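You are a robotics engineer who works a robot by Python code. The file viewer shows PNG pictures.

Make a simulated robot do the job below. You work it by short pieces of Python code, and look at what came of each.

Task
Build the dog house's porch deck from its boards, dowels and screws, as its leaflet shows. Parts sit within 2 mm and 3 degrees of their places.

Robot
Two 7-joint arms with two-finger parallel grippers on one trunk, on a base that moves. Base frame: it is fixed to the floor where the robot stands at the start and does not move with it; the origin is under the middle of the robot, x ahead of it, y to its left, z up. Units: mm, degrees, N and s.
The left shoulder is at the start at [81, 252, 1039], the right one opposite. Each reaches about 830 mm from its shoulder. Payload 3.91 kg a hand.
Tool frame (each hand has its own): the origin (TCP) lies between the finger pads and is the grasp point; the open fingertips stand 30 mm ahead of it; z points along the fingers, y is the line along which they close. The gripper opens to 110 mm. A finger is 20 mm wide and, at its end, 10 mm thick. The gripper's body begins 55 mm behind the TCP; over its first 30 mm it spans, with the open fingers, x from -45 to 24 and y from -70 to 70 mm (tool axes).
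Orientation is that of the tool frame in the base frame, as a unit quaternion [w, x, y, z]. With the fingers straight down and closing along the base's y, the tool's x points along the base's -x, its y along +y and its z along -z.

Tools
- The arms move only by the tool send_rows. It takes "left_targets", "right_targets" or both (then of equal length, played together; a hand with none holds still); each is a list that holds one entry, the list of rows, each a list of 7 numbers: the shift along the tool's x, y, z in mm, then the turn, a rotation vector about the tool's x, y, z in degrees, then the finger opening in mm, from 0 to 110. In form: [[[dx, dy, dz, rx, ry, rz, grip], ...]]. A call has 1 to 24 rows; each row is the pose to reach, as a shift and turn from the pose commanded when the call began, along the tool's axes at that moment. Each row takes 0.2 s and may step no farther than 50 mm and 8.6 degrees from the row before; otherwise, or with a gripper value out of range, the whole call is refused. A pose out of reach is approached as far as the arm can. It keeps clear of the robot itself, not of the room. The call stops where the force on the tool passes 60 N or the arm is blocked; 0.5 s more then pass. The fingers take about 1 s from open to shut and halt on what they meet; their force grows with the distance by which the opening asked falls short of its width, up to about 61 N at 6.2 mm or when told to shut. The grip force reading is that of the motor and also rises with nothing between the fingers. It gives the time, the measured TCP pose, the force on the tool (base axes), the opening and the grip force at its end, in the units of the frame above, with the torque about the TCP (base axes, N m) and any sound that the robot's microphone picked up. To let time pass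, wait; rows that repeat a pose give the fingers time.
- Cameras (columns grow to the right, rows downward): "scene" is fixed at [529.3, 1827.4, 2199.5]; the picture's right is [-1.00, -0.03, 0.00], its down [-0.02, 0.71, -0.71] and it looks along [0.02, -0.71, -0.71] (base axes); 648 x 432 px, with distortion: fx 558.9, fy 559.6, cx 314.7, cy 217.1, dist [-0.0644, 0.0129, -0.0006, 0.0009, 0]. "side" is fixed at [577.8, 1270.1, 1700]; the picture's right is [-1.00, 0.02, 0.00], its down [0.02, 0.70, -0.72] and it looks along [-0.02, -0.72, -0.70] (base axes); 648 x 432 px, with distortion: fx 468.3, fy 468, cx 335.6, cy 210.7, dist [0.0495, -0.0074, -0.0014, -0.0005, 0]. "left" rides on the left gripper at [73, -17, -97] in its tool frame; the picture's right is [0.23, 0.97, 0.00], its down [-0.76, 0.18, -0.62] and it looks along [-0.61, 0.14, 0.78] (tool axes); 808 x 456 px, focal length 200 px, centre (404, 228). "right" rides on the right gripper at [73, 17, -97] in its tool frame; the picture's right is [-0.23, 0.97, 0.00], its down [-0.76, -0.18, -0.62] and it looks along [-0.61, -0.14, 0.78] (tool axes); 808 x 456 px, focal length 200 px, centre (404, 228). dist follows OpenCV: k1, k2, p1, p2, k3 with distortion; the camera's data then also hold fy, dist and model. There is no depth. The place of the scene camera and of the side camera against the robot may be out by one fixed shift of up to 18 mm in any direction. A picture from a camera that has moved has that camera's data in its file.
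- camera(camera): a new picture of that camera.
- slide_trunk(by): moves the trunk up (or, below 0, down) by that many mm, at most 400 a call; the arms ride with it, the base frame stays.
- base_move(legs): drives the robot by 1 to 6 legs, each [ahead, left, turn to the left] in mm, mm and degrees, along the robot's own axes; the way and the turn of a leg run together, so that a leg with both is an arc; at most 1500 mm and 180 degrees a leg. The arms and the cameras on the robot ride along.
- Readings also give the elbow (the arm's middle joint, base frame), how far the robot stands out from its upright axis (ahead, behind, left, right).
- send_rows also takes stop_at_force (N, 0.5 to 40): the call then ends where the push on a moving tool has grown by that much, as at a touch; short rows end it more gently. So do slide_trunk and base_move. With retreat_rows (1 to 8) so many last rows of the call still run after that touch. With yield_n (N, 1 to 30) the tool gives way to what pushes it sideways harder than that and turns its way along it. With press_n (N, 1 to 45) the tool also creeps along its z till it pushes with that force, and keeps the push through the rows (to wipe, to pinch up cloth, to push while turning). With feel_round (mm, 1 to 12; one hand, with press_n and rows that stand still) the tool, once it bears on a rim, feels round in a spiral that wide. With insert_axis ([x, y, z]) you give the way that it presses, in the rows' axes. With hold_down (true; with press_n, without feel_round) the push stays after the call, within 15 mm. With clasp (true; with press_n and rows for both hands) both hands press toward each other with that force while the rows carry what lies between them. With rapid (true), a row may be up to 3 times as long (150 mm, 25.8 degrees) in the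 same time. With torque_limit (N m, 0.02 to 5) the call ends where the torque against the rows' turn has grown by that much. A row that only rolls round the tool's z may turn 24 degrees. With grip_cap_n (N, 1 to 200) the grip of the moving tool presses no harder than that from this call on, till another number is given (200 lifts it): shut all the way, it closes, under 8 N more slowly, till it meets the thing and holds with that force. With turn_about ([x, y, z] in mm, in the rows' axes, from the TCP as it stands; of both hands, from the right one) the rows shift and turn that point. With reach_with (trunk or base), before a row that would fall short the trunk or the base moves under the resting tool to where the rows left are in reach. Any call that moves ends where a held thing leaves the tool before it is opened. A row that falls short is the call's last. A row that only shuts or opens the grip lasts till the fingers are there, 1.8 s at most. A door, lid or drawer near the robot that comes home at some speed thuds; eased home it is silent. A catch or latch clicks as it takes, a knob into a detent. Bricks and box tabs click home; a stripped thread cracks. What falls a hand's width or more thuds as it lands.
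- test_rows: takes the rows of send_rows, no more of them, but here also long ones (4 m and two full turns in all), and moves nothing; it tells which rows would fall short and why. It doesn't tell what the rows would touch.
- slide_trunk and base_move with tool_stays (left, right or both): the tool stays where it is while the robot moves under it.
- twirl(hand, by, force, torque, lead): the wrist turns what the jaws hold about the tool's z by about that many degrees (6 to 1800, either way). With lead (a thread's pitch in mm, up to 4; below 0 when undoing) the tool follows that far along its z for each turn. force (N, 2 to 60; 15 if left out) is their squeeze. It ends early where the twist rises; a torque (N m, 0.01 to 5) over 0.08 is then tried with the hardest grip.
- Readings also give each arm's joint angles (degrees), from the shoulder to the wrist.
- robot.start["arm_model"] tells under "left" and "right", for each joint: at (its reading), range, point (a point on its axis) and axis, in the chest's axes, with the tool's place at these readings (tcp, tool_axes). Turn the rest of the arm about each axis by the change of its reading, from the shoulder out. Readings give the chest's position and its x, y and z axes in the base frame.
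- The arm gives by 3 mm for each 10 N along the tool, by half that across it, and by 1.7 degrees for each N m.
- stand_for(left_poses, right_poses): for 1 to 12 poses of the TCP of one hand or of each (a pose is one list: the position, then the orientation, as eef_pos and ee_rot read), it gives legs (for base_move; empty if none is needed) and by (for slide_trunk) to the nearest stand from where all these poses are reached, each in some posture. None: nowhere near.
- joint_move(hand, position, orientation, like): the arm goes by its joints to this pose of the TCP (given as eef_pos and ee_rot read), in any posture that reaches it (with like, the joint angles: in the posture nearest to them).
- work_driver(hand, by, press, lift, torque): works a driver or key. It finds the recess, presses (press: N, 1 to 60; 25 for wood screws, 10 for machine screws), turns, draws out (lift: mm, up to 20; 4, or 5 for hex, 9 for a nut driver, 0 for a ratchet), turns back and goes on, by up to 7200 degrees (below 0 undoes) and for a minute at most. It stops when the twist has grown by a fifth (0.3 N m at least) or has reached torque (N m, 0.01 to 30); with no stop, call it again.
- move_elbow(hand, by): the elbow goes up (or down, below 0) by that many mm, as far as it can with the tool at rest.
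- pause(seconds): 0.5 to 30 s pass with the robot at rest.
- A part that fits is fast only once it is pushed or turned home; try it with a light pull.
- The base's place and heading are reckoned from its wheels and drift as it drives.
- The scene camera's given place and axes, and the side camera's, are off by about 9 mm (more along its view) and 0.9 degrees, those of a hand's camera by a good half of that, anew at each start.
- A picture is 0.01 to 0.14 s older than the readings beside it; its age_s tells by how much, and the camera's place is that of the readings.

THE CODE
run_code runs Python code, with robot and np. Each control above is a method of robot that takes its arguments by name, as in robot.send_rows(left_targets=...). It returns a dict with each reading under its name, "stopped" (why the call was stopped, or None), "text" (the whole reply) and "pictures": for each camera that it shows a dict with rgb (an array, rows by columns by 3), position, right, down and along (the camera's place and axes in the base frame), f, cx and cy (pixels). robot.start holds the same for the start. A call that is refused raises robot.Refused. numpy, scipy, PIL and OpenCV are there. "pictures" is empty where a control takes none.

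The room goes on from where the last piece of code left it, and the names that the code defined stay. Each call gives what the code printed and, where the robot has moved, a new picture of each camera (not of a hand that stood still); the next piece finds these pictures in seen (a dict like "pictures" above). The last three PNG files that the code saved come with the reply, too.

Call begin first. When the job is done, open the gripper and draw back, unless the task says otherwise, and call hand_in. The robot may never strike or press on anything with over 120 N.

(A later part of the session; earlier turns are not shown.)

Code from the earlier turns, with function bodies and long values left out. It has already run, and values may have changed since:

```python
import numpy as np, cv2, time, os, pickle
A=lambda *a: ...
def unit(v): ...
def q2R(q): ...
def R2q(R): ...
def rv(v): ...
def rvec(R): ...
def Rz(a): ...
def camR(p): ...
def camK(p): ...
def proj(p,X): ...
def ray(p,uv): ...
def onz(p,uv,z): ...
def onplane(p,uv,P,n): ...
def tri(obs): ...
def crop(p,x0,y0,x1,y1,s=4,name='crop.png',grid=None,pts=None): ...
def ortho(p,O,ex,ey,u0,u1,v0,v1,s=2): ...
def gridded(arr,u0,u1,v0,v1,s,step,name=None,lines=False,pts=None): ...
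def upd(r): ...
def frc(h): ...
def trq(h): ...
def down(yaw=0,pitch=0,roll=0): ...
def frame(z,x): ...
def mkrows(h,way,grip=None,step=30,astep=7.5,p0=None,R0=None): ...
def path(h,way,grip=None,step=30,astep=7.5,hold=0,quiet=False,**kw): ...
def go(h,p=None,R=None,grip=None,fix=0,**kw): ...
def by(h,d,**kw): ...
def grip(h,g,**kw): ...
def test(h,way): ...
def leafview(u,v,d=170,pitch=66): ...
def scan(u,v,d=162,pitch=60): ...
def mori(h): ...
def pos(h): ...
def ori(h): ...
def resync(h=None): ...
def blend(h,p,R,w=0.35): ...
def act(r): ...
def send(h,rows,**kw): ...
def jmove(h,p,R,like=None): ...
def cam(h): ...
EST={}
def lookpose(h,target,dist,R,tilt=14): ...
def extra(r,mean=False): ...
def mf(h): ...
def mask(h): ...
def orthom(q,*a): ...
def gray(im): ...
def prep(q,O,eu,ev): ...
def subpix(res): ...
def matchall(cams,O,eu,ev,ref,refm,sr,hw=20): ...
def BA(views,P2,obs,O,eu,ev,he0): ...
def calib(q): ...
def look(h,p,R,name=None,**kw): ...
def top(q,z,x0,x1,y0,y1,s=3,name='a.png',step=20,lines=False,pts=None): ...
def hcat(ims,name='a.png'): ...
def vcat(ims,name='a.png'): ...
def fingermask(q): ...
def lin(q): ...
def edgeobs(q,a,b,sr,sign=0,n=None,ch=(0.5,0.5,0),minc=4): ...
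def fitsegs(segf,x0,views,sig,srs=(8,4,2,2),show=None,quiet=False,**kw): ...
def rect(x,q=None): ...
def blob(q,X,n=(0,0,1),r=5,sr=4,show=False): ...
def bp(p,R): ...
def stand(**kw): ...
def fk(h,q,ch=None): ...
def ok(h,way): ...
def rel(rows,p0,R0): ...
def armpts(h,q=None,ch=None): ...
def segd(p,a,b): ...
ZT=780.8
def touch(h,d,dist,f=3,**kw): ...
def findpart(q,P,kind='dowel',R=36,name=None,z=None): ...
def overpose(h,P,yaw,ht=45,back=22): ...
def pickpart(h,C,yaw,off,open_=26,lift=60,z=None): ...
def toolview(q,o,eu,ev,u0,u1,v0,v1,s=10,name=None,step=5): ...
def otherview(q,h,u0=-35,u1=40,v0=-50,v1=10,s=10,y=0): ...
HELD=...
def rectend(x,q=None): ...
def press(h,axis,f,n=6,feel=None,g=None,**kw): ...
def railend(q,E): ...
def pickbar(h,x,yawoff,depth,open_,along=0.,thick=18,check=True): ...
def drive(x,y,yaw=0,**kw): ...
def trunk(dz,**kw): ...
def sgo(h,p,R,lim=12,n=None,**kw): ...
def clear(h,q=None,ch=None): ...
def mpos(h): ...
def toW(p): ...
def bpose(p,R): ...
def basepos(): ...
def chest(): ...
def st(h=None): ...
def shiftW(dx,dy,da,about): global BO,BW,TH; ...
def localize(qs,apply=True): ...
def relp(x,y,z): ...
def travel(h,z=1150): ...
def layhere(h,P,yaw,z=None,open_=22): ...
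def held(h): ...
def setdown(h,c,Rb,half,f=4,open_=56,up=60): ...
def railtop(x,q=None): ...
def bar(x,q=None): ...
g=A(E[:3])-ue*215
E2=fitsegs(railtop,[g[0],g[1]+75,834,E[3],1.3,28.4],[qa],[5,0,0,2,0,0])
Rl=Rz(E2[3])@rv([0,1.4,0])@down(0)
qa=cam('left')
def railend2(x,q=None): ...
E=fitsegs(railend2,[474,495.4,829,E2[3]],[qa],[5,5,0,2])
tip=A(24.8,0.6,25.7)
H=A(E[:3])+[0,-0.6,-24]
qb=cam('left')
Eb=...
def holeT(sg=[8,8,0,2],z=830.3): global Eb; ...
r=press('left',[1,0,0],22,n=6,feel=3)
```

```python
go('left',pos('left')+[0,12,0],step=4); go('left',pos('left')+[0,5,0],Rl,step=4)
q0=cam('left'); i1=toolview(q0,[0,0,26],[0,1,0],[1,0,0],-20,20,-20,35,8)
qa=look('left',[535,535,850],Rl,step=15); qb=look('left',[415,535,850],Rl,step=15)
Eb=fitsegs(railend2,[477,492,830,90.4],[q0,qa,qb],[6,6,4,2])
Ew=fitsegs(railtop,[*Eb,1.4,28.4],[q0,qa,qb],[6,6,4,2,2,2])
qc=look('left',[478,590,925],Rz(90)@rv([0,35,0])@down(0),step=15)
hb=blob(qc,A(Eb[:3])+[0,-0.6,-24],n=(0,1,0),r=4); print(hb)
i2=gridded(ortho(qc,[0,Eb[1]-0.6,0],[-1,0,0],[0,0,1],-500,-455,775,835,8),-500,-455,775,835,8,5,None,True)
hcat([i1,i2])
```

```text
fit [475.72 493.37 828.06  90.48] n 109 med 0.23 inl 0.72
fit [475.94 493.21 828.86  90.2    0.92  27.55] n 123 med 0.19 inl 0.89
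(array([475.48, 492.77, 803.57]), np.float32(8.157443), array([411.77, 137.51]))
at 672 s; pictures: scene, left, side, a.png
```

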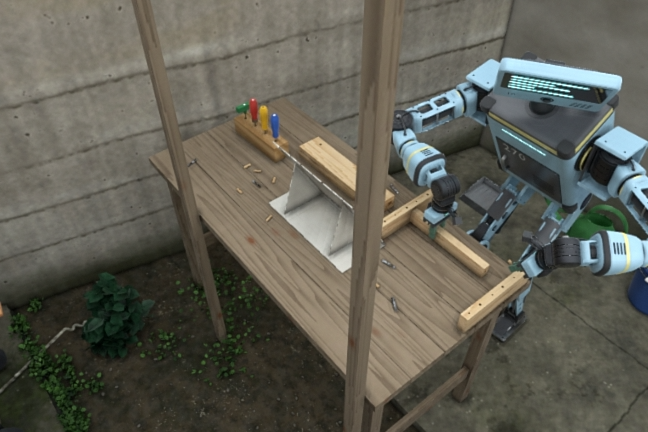

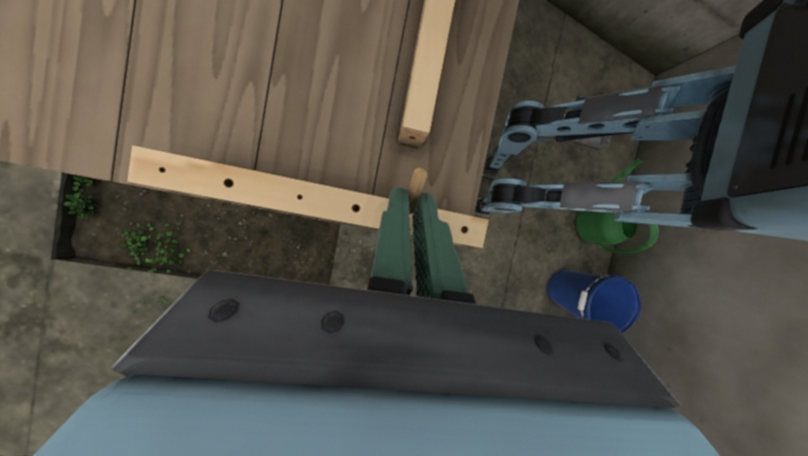

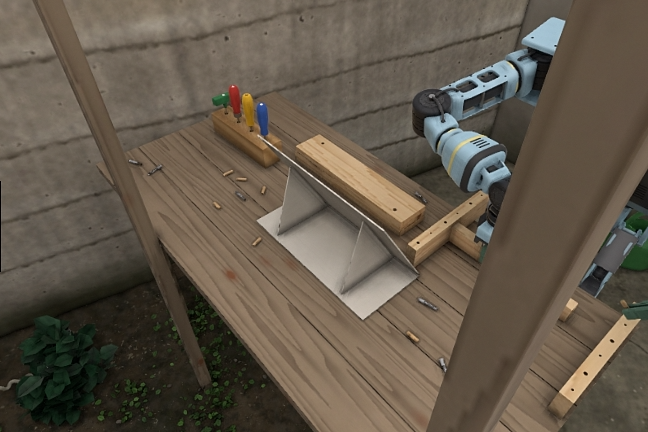

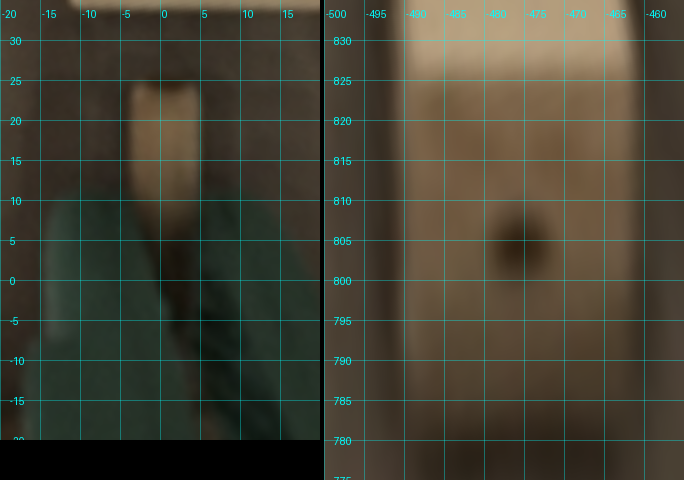

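```python
sgo('left',[560,520,930],down(90)); sgo('left',[650,400,900],down(90)); sgo('left',[650,345,850],down(90),fix=1)
ql=cam('left'); qr=cam('right')
hcat([otherview(qr,'left',-20,40,-45,0,12),toolview(ql,[0,0,26],[0,1,0],[1,0,0],-20,20,-10,35,12)])
```

```text
at [561.2 520.2 929.7] {}
  at [650.9 400.9 899.8] {}
  at [650.  345.3 850.6] {'leaf': 63}
at 679 s; pictures: scene, left, side, a.png
```

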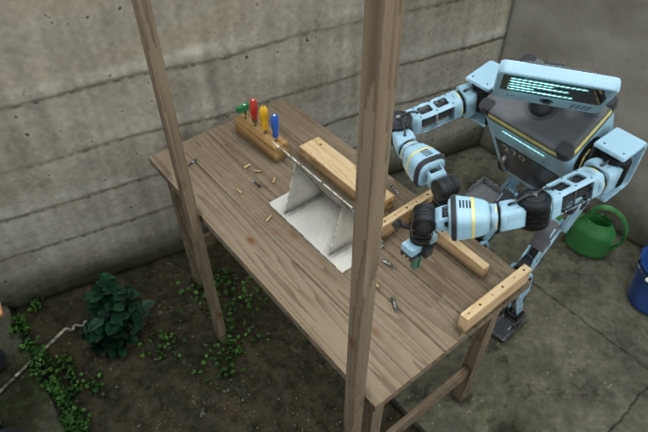

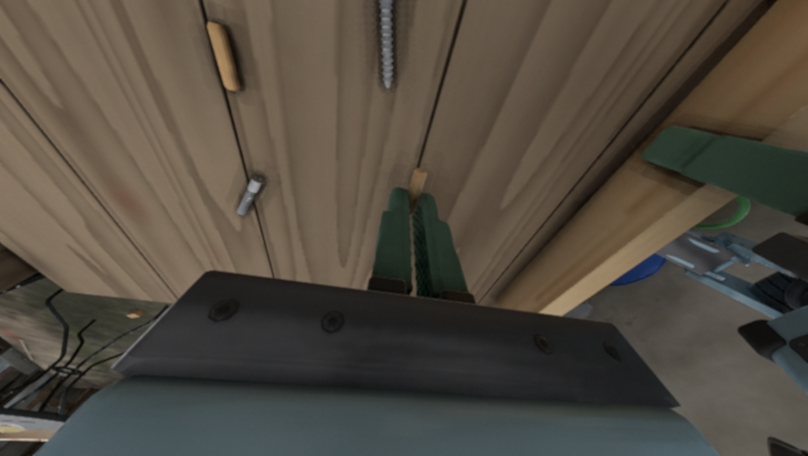

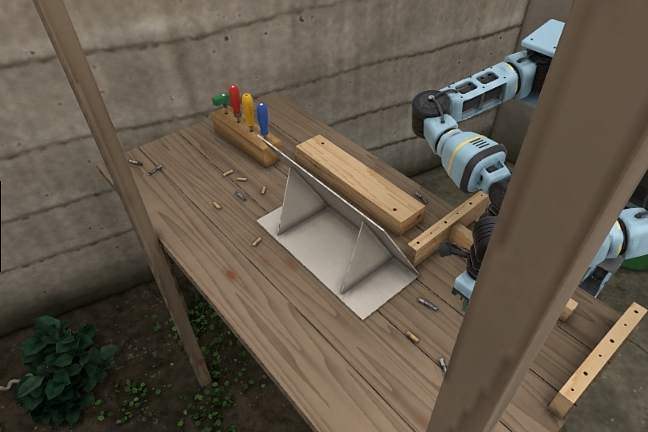

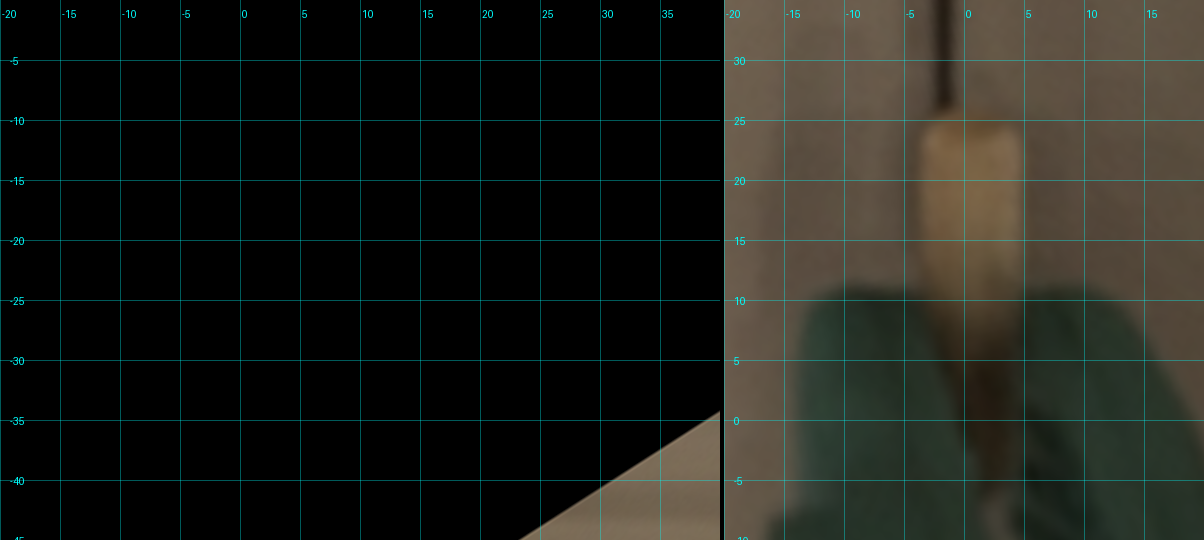

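```python
sgo('left',[620,420,910],down(90)); sgo('left',[476,530,900],Rl)
H=A(475.8,493.2-0.6,804.4)
go('left',H-Rl@(tip+A(5,0,0)),Rl,fix=2,step=8)
v=holeT(z=828.5); send('left',[[0,float(v[1]-0.6),float(v[2]-25.7),0,0,0,0]]*2); v=holeT(z=828.5)
r=touch('left',ori('left')[:,0],13,6); v=holeT(z=828.5)
```

```text
at [620.2 419.7 909.2] {}
  at [476.7 529.4 901.3] {}
  hole in tool [30.   0.8 25.3]
  hole in tool [29.2  0.3 25.4]
  touch: force [477.6 513.5 829.6] [-1.  -1.9  0. ]
  hole in tool [21.2  0.  25.4]
at 689 s; pictures: scene, left, side
```

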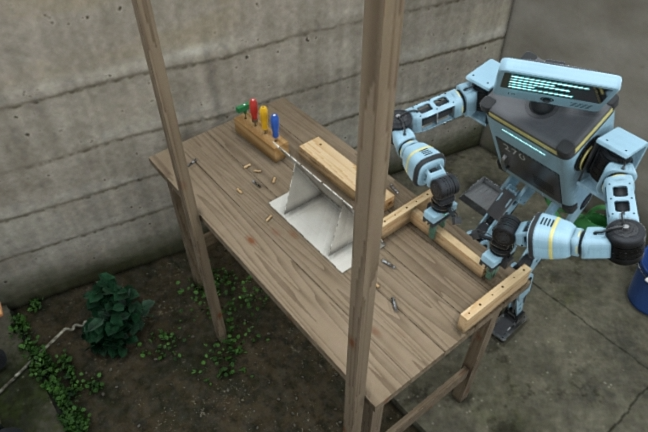

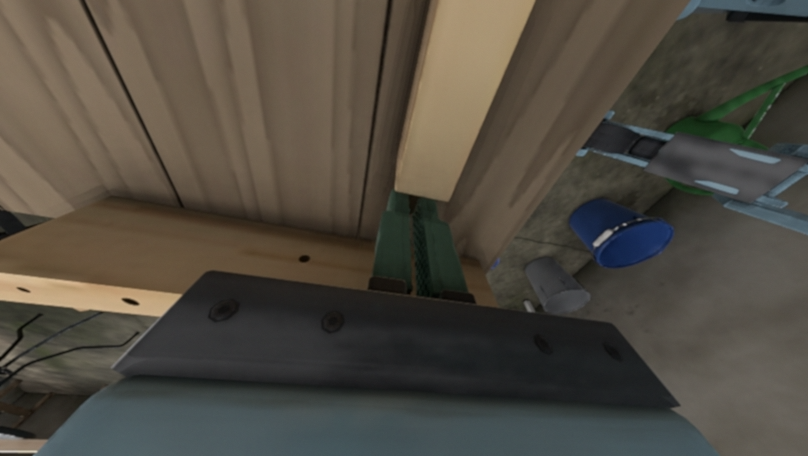

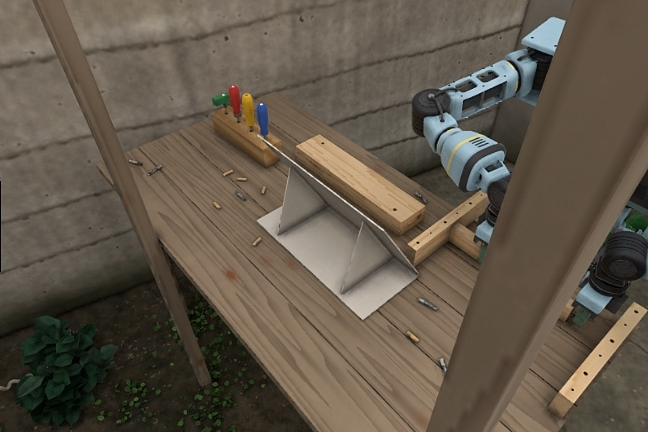

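```python
r=press('left',[1,0,0],18,n=10); r=press('left',[1,0,0],1,n=8); v=holeT(z=828.5)
grip('left',24); go('left',pos('left')+A(0,22,0),Rl,step=5); grip('left',0)
go('left',[476.5,pos('left')[1],815],Rl,fix=1,step=5)
touch('left',[0,-1,0],14,4)
for f in (36,45):
    r=press('left',[1,0,0],f,n=14); print('  L-R',(mpos('left')-mpos('right')).round(1)); qa=cam('left')
    x=fitsegs(railend2,[477,mpos('right')[1]+216,828.5,90.4],[qa],[8,8,0,2],quiet=True); print('  face in tool',(qa['tR'].T@(A(x[:3])+[0,-0.6,-24]-qa['tp'])).round(1))
r=press('left',[1,0,0],1,n=12); resync()
go('left',pos('left')+A(0,10,0),Rl,step=5); qc=look('left',[476,555,885],down(90)); Eb=fitsegs(railend2,[477,493,828.5,90.4],[qc],[8,8,0,2])
top(qc,804.4,450,500,470,530,10,'a.png',5,True,pts=[A(Eb[:3])+[0,-0.6,0]])
```

```text
press:  | went [8.  0.4 0.3] F [-0.8 15.7  1.8] w 5.8
  press:  | went [-2.7  0.4 -0.8] F [0.8 4.5 1.7] w 5.8
  hole in tool [15.8 -1.4 26. ]
  touch: force [478.3 522.4 812.3] [0.2 1.3 0.1]
  press:  | went [17.3  0.4  0.6] F [-0.1 34.   5.4] w 0.1
  L-R [ -0.5 237.9 -14.8]
  face in tool [-91.8  -0.8   7.6]
  press:  | went [ 3.5 -0.  -1.4] F [ 0.7 45.   6.2] w 0.1
  L-R [ -1.7 239.2 -14.6]
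  face in tool [23.9  0.9  8.9]
  press:  | went [-11.8  -0.1   1.1] F [0.  1.2 0.3] w 0.1
fit [474.61 491.66 828.5   90.66] n 22 med 0.04 inl 1.0
at 709 s; pictures: scene, left, side, a.png
```

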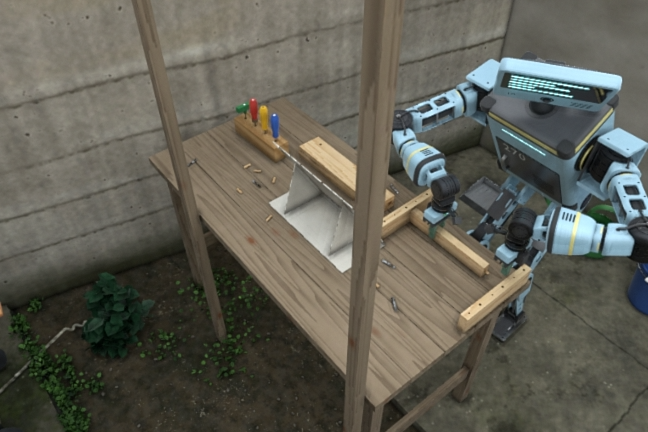

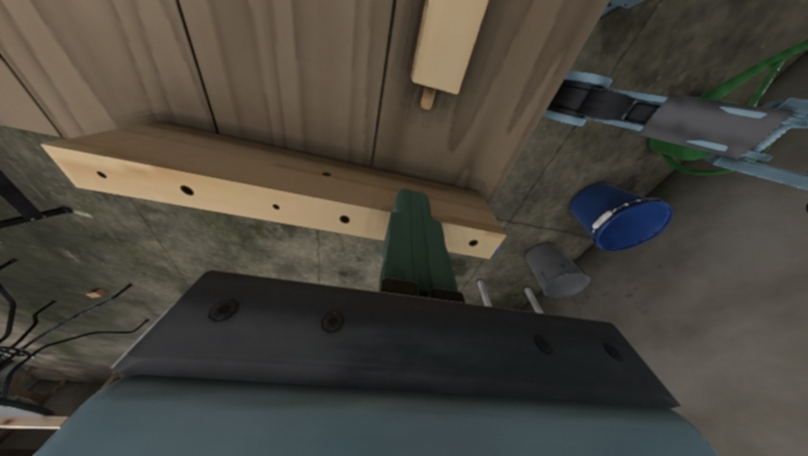

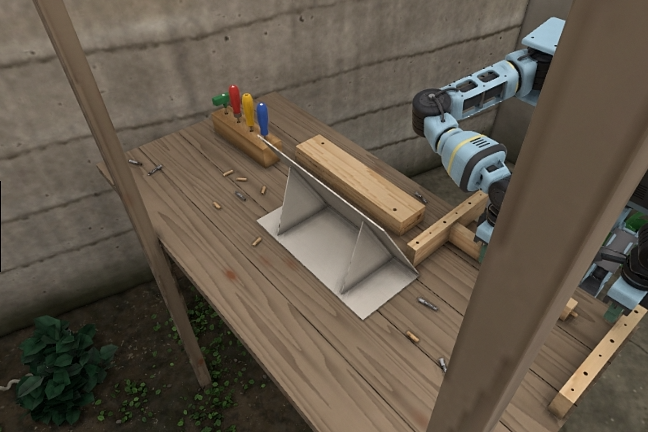

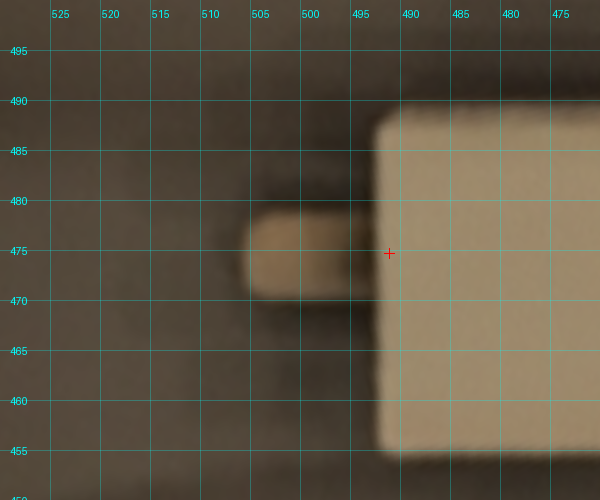

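```python
pv=A(477,168,ZT); Rr=rv([1.4,0,0]); p0,R0=EST['right']
go('right',pv+Rr@(p0-pv),Rr@R0,hold=2); st('right')
sgo('left',[560,590,930],down(0),grip=56); qa=cam('left'); sgo('left',[500,583,915],down(0)); qb=cam('left')
TB2=fitsegs(rect,[545,583.5,850.8,0,300,28],[qa,qb],[6,6,0,2,0,0])
hs=[blob(qb,A(TB2[:3])+Rz(TB2[3])@A(a,0,0),r=4,sr=5)[0] for a in(-128,-24)]; print(hs)
if pickbar('left',TB2,0,30,56,along=0,thick=70):
    by('left',[0,0,12],step=4)
    qa=cam('left')
    E=fitsegs(railtop,[474.6,491,836.5,90.6,0,28],[qa,qb],[6,6,4,2,0,0])
```

```text
R p [478.4 274.4 831.1] z [ 0.002  0.011 -1.   ] y [1.    0.008 0.003] w 27.8 F [-0.8  1.2  1.8] T [-0.58  0.03  0.03] j [ 109   23  -90  103 -101   87  -11] elb [ 392.  -24. 1036.]
  at [559.5 589.3 929.6] {}
  at [500.  583.1 913.7] {}
fit [542.03 582.88 850.8   -0.04 300.    28.  ] n 204 med 0.39 inl 0.99
[array([414.05, 582.98, 850.8 ]), array([518.19, 582.7 , 850.8 ])]
  recheck across -0.6 along -0.0 yaw -0.16
  width 27.6 held [-0.1  0.  34.6]
fit [475.93 489.78 831.81  90.71   0.    28.  ] n 176 med 0.19 inl 1.0
at 723 s; pictures: scene, left, side
```

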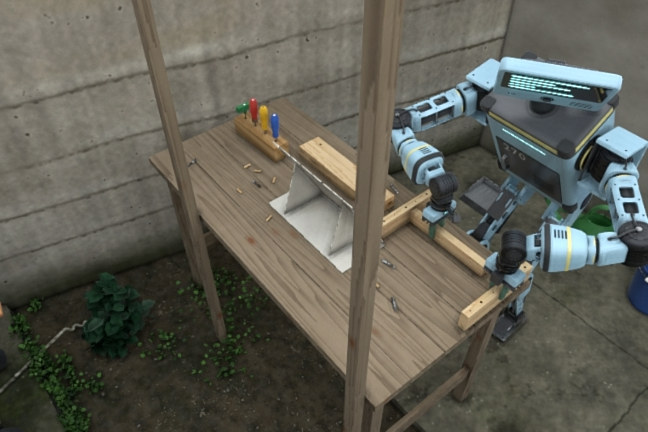

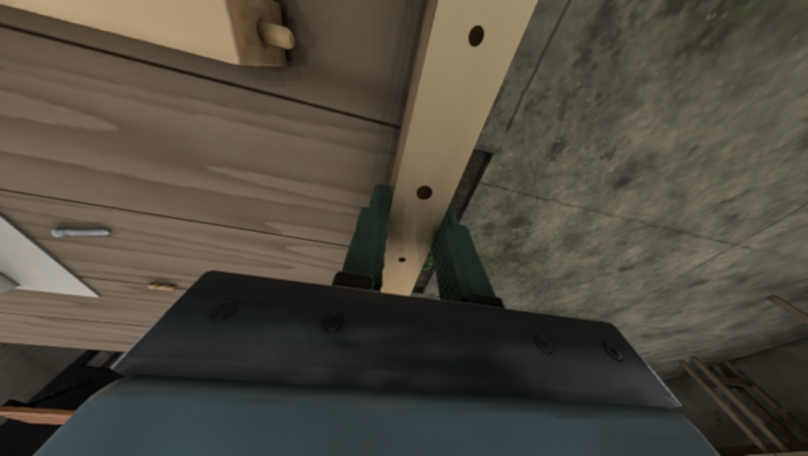

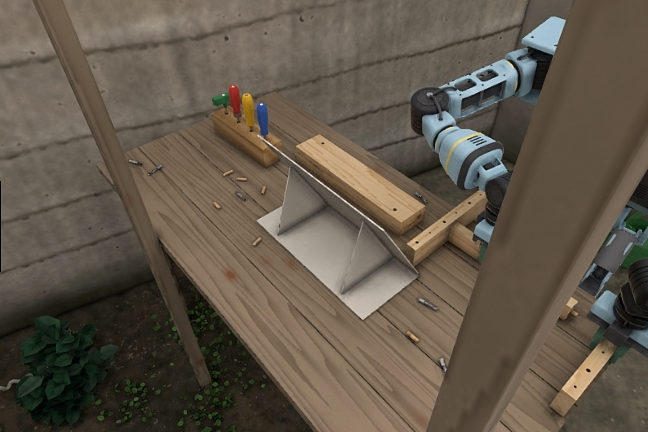

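```python
for i in range(3):
    send('right',[[0,0,-0.9,0,0,0,0]]*3); print(mf('right').round(1),trq('right').round(2),mpos('right').round(1),ori('right')[:,2].round(3))
    if mf('right')[2]<-2.3: break
sgo('left',[500,570,875],down(0.6)); qa=cam('left'); sgo('left',[440,560,875],down(0.6)); qb=cam('left')
E=fitsegs(railtop,[475.5,490,836,90.6,0,28],[qa,qb],[6,6,4,2,2,0])
```

```text
[-0.6  0.4 -4.5] [ 0.17 -0.06  0.03] [479.6 274.6 830.3] [ 0.01  0.03 -1.  ]
  at [500.5 570.4 875.3] {}
  at [440.2 558.7 875.2] {}
fit [477.2  488.82 832.23  90.59   0.37  28.  ] n 236 med 0.05 inl 1.0
at 725 s; pictures: scene, left, side
```

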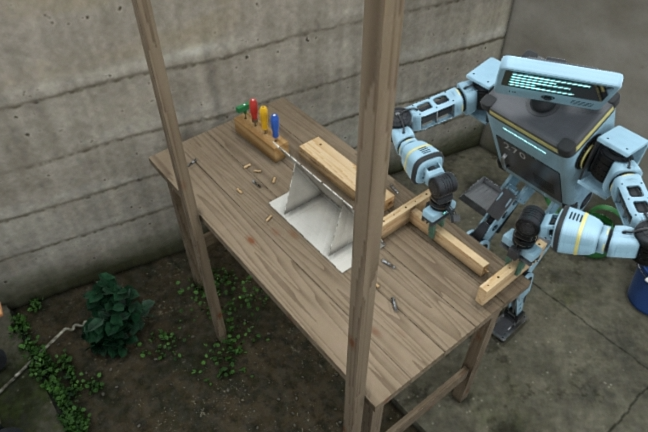

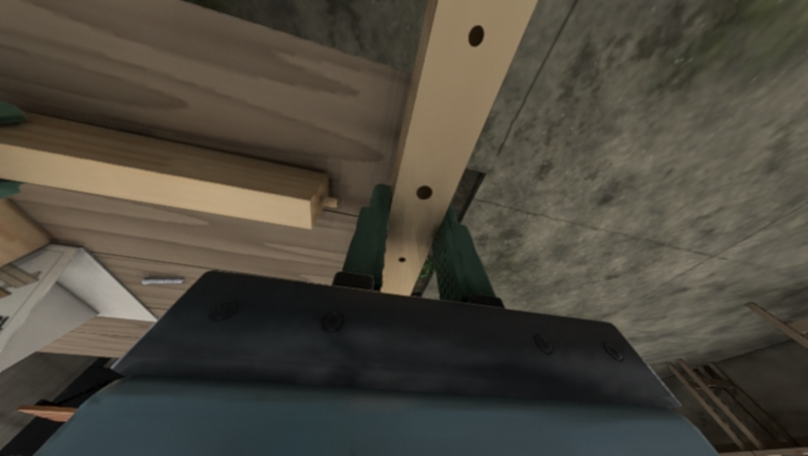

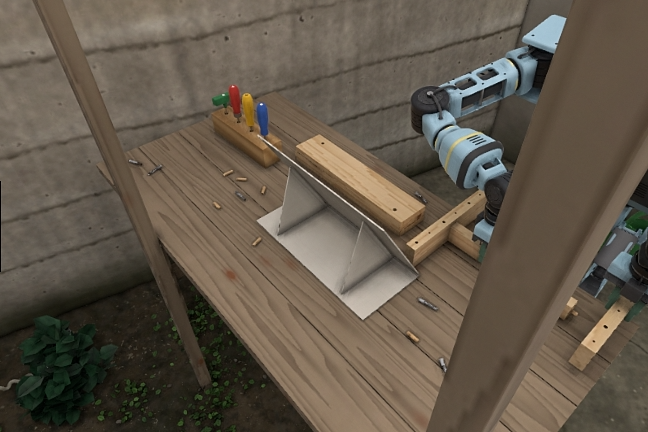

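```python
yawT=E[3]-90
nb=Rz(yawT)@A(0,1,0); c2=A(E[0],E[1],0)+nb*46
v,Rv=HELD['left']; R=Rz(yawT)@Rv.T; p=A(c2[0],c2[1],ZT+35)-R@v
go('left',p+[0,0,10],R,fix=2,step=10); touch('left',[0,0,-1],14,4); grip('left',42); by('left',[0,0,60],step=10)
p0,R0=EST['right']; go('right',p0+[0,0,1.2],rv([0.7,-0.3,0])@R0,hold=3); print(mf('right').round(1),trq('right').round(2),mpos('right').round(1),ori('right')[:,2].round(3))
def meas5():
    global E,TB2
    qa=look('left',[520,528,905],down(0.6),grip=70,quiet=True); qb=look('left',[410,528,905],down(0.6),quiet=True)
    TB2=fitsegs(rect,[c2[0],c2[1],850.8,yawT,300,28],[qa,qb],[6,6,3,2,0,0])
    E=fitsegs(railtop,[E[0],E[1],835,E[3],0,28],[qa,qb],[6,6,4,2,2,0])
    hs=np.mean([blob(q,A(TB2[:3])+Rz(TB2[3])@A(a,0,0),r=r_,sr=5)[0] for a,r_,q in((-24,4,qa),(24,2.5,qa))],0)
    print('  centre by holes',hs.round(1),' rail below bearer top',(TB2[2]-E[2]).round(1),' side offset',(Rz(-TB2[3])@(A(E[:3])-hs))[0].round(1),'yaw diff',round(E[3]-90-TB2[3],2))
    return qa,qb
qa,qb=meas5()
```

```text
touch: force [476.3 534.7 850.2] [-0.  -0.5 -1.9]
[ 0.8 -0.3 -1.2] [-0.19  0.06 -0.04] [478.  274.4 830.7] [ 0.01  0.04 -1.  ]
fit [474.9  534.79 852.09   0.33 300.    28.  ] n 191 med 0.21 inl 0.97
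fit [475.92 488.66 835.72  90.82  -0.5   28.  ] n 186 med 0.19 inl 0.99
  centre by holes [475.3 534.4 852.1]  rail below bearer top 16.4  side offset 0.3 yaw diff 0.48
at 735 s; pictures: scene, left, side
```

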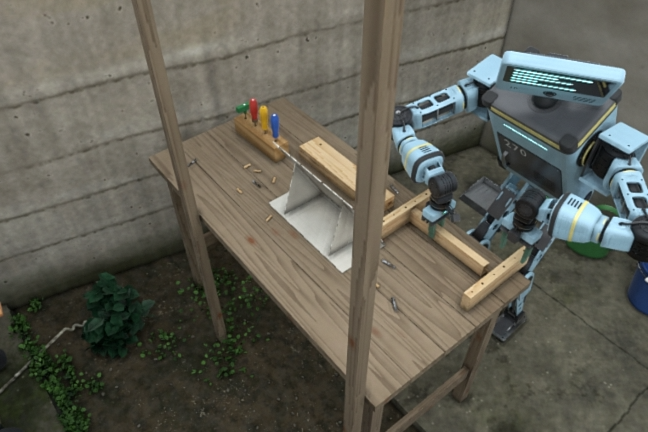

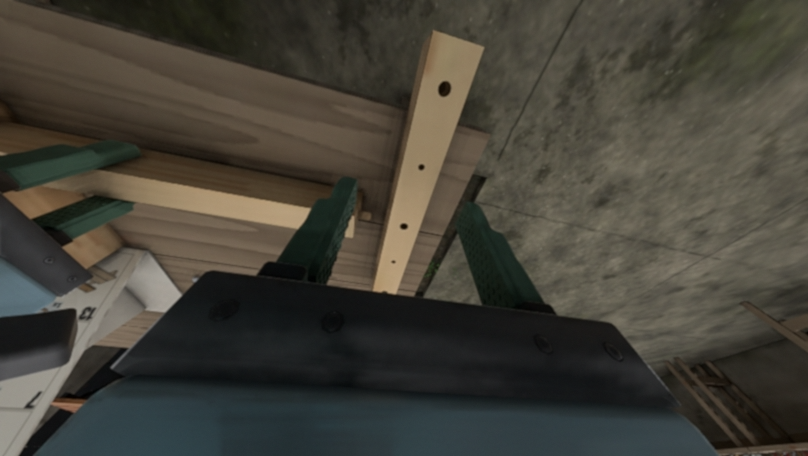

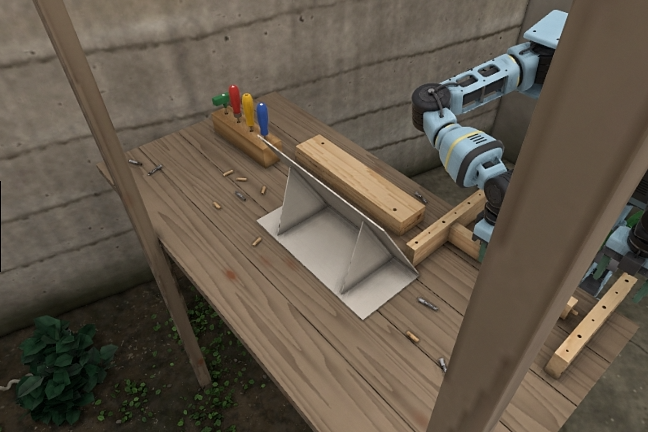

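```python
send('right',[[0,0,-0.6,0,0,0,0]]*3); print(mf('right').round(1),trq('right').round(2))
grip('left',0); Rl=down(90+0.7)
sgo('left',[475,570,905],Rl); go('left',[475.3,566,816],Rl,step=10,fix=2)
go('left',[475.5,546.5,816],Rl,step=2,hold=2); qa=cam('left'); st('left')
go('left',[475.5,556,816],Rl,step=4); go('left',[475.5,560,905],Rl)
qd=look('left',[420,505,900],down(0,35),grip=70)
TB2=fitsegs(rect,[475.3,522,850.8,0.6,300,28],[qd],[6,6,0,2,0,0])
H2=A(TB2[0],TB2[1]-14,812.8)
hcat([top(qa,812.8,450,505,470,530,10,None,5,True),top(qd,812.8,450,505,470,530,10,None,5,True,pts=[H2])])
```

```text
[-0.4  0.7 -2.5] [-0.12  0.   -0.07]
  at [475.6 569.3 904.9] {}
L p [475.3 546.9 815.9] z [ 0.004  0.001 -1.   ] y [-1.    -0.012 -0.004] w 0.0 F [1.3 1.6 0.3] T [-0.    0.03  0.  ] j [ 115   47 -104  112 -100   75  -22] elb [ 333.  808. 1093.]
  [left hand out of reach, approached as far as the arm can: row 13 (row 13: joint 4 at its end (1 is at the shoulder); short by 4.0 mm and 4.0 degrees)]
  off by [ 3.3  2.  -0.3] 3.6
fit [476.18 523.48 850.8    0.73 300.    28.  ] n 123 med 0.13 inl 1.0
at 752 s; pictures: scene, left, side, a.png
```

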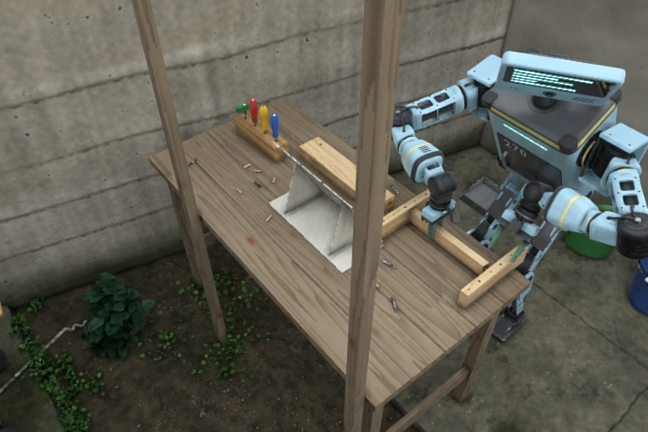

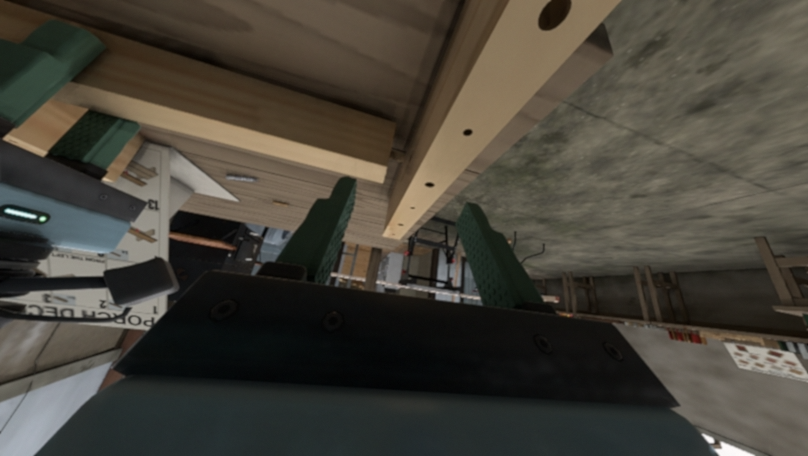

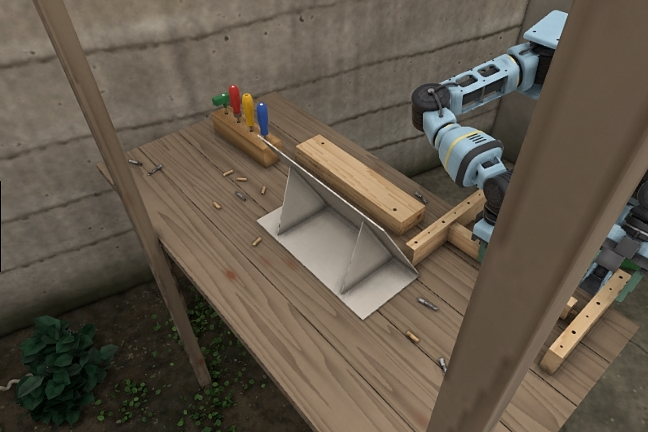

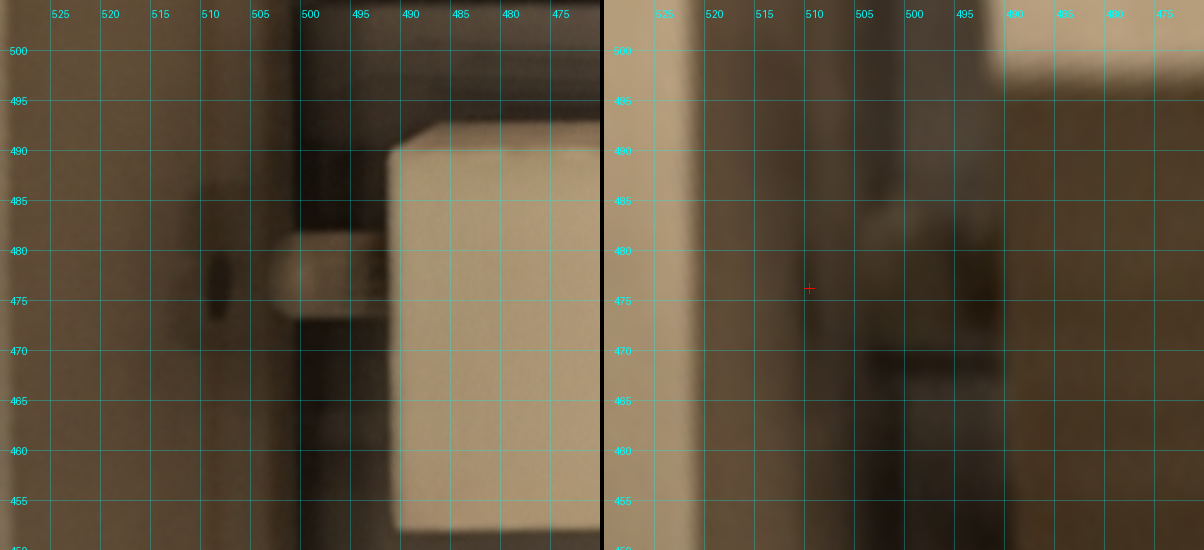

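```python
p0=pos('right'); go('right',p0+[-0.7,0,0],hold=2)
sgo('left',[475,565,905],Rl,grip=0); go('left',[475.8,560,816],Rl,step=10,fix=2)
go('left',[476,545,816],Rl,step=2,hold=2); qa=cam('left'); st()
top(qa,812.8,455,500,480,525,14,'a.png',5,True)
```

```text
at [475.8 565.9 904.9] {}
L p [476.1 543.6 816.4] z [ 0.001 -0.002 -1.   ] y [-1.    -0.01  -0.001] w 0.0 F [-0.1  0.8 -0.1] T [-0.01 -0.01  0.  ] j [ 114   46 -104  111  -99   75  -22] elb [ 331.  805. 1088.]
R p [478.8 274.3 830.9] z [ 0.009  0.046 -0.999] y [1.    0.009 0.009] w 27.8 F [ 0.   0.5 -2.4] T [-0.08 -0.03  0.05] j [ 106   24  -91  102 -102   84  -12] elb [ 385.  -32. 1047.]
at 763 s; pictures: scene, left, side, a.png
```

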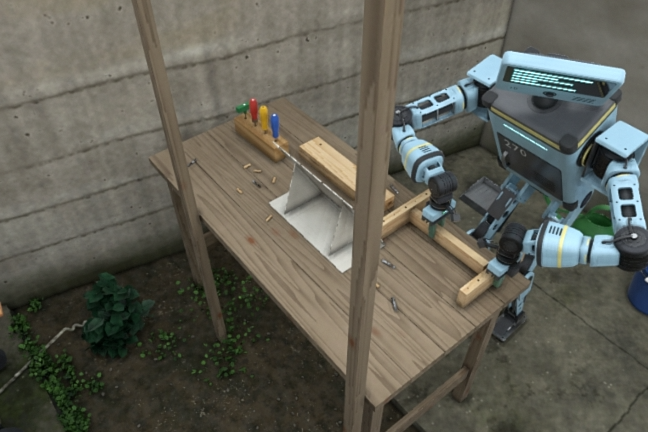

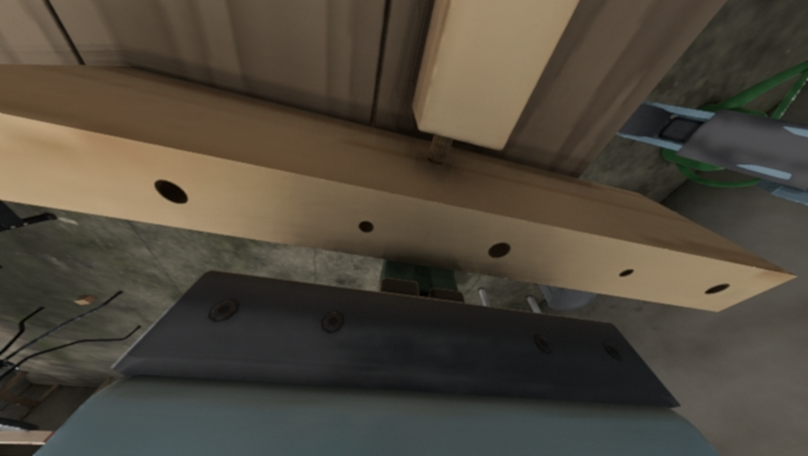

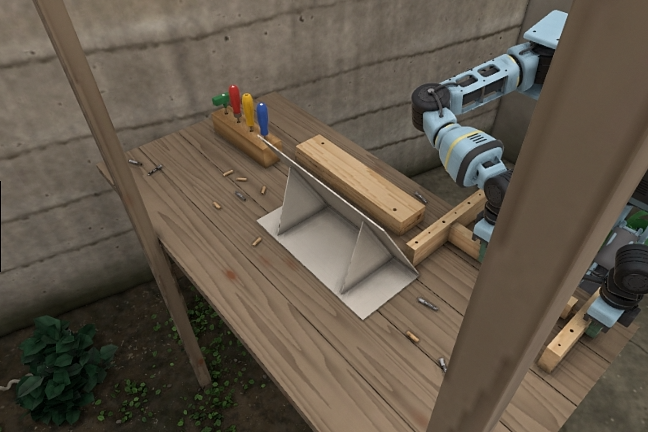

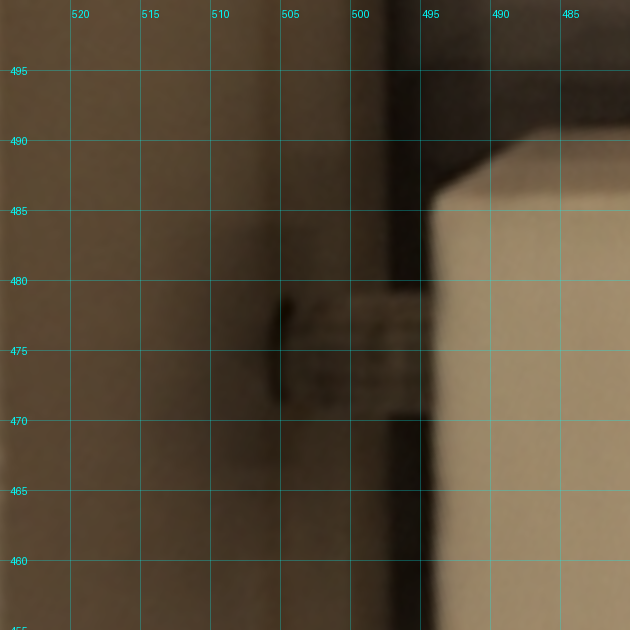

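```python
r=touch('left',[0,-1,0],7,6); qa=cam('left'); print(frc('right'),(mpos('left')-mpos('right')).round(1))
top(qa,812.8,455,500,475,525,14,'a.png',5,True)
```

```text
touch: none [477.3 539.4 816.4] [-1.1  3.4  0.1]
[-0.29 -1.08 -3.1 ] [ -1.6 265.4 -14.2]
at 763 s; pictures: scene, left, side, a.png
```

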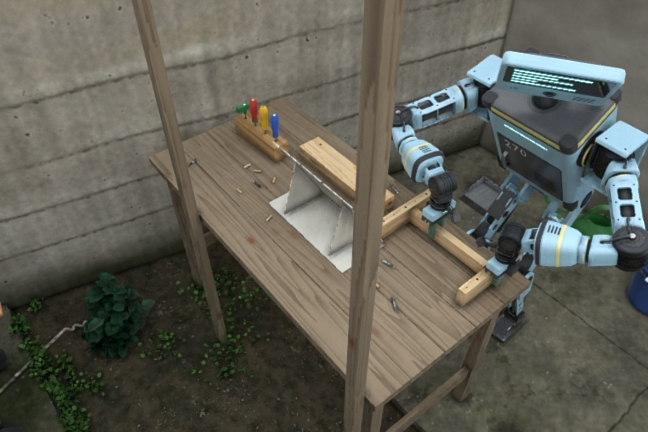

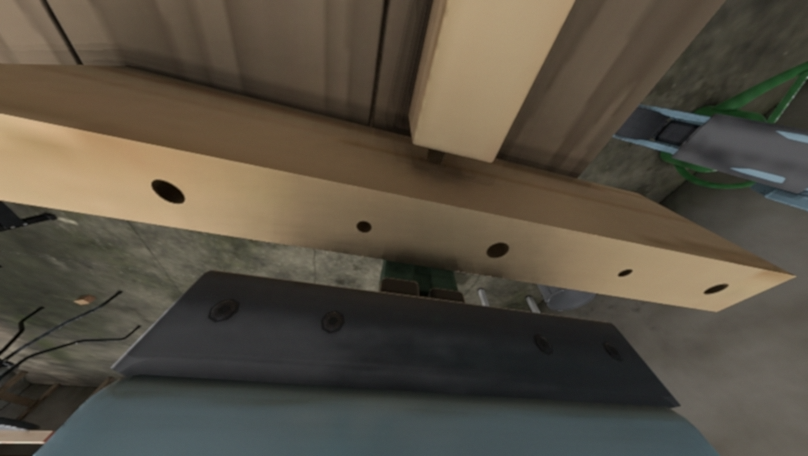

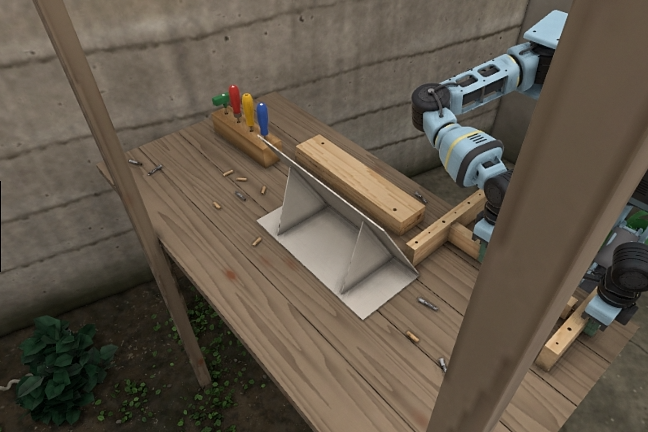

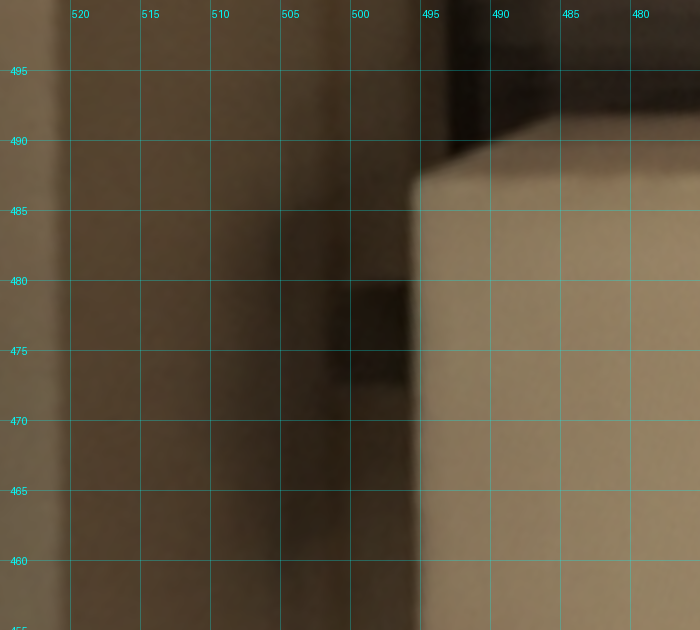

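```python
send('right',[[0,0,0.8,0,0,0,0]]*3); print(mf('right').round(1),trq('right').round(2))
ims=[]
for f,n in((20,10),(36,14),(45,14)):
    r=press('left',[1,0,0],f,n=n); qa=cam('left'); print('  L-R',(mpos('left')-mpos('right')).round(1),frc('right').round(1),trq('right').round(2))
    ims.append(crop(qa,370,110,530,230,3.3,None))
hcat(ims)
r=press('left',[1,0,0],1,n=12); resync(); st()
```

```text
[-0.6 -4.5 -0.3] [-0.13  0.01  0.05]
  press:  | went [ 9.  -0.6  0.3] F [ 0.5 17.6  2.1] w 0.0
  L-R [ -2.1 259.  -14.5] [ -0.4 -15.4   0. ] [0.06 0.02 0.15]
  press:  | went [11.8 -0.3  0.1] F [ 0.9 36.   3.3] w 0.0
  L-R [ -2.9 251.8 -15.3] [ -0.8 -29.9   2.7] [-0.02  0.02  0.22]
  press:  | went [ 2.3 -0.3 -1. ] F [ 0.5 44.9  4.8] w 0.0
  L-R [ -3.2 254.  -13.6] [ -0.6 -37.8   3. ] [-0.13 -0.    0.21]
  press:  | went [-10.4   0.1   1.1] F [0.4 2.  0.2] w 0.0
L p [476.9 525.7 815.9] z [ 0.  0. -1.] y [-1.    -0.012  0.   ] w 0.0 F [0.4 2.  0.2] T [-0.06 -0.05 -0.03] j [ 113   44 -102  111 -100   76  -20] elb [ 343.  793. 1085.]
R p [478.  273.7 830.6] z [ 0.009  0.033 -0.999] y [1.    0.009 0.01 ] w 27.8 F [-0.3 -5.6 -1. ] T [-0.51  0.01  0.04] j [ 107   24  -92  102 -102   84  -12] elb [ 386.  -27. 1047.]
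at 775 s; pictures: scene, left, side, a.png
```

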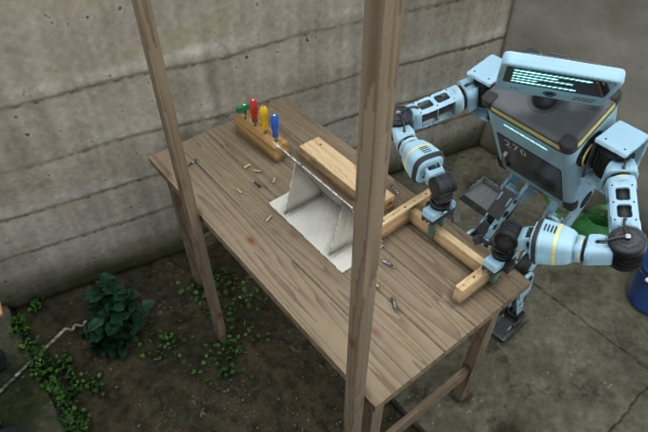

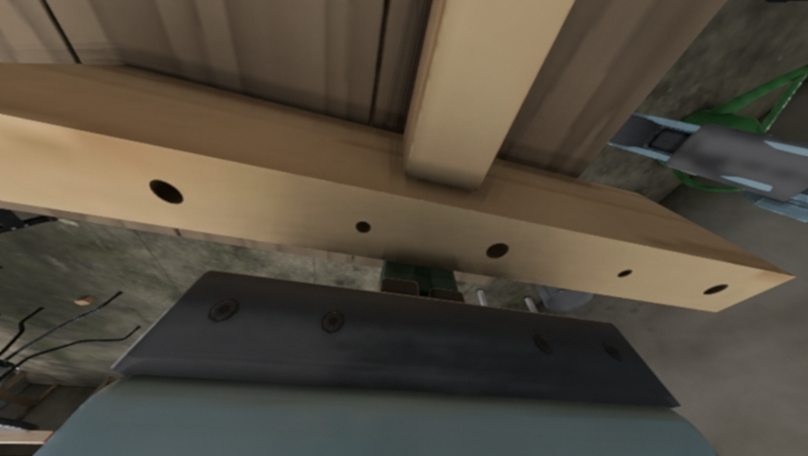

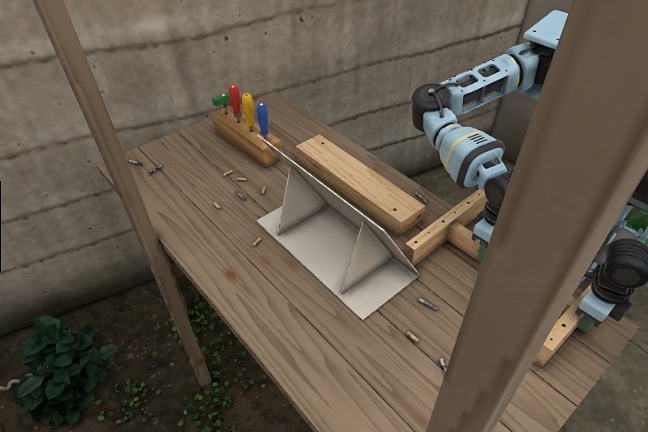

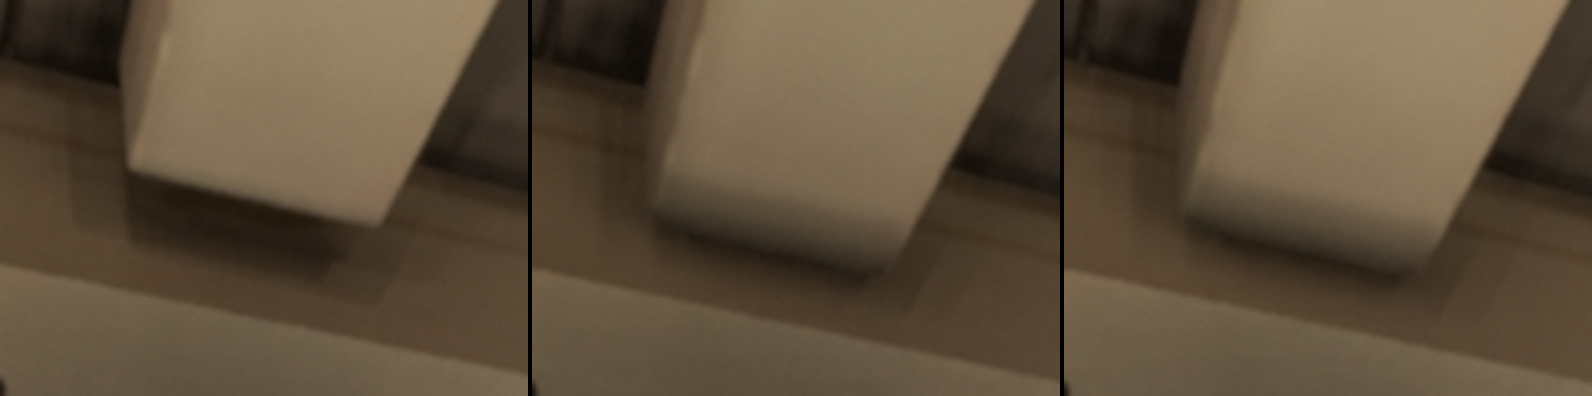

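```python
by('left',[0,10,0],step=4); by('left',[0,0,110]); grip('right',56); by('right',[0,0,90])
sgo('left',[480,650,1000],down(20,10),grip=110)
qs_=[look('right',[470,330,1000],down(0,0),grip=110,quiet=True),look('right',[560,330,980],down(0,0),quiet=True),look('right',[430,330,960],down(0,10),quiet=True)]
def frame2(x,q=None):
    "cx,cy,z,yaw,spacing,skew along,yaw diff,pitch diff, pitch"
    c=A(x[:3]); Rr=Rz(x[3]); out=[]
    for sg in(1,-1):
        cc=c+Rr@A(sg*x[5]/2,sg*x[4]/2,0); out+=bar([*cc,x[3]+sg*x[6]/2,300,28.2,0,x[8]+sg*x[7]/2])
    return out
F=fitsegs(frame2,[477,327,850.8,0.6,352,0,0,0,0],qs_,[8,8,3,2,3,3,2,2,2])
top(qs_[0],850.8,300,660,120,540,3,'a.png',20,pts=[s_[0] for s_ in frame2(F)])
```

```text
at [ 479.   650.1 1000.1] {}
fit [478.62 327.86 852.49   1.09 348.17   4.04   1.08   1.42   1.04] n 449 med 0.25 inl 0.84
at 788 s; pictures: scene, right, left, side, a.png
```

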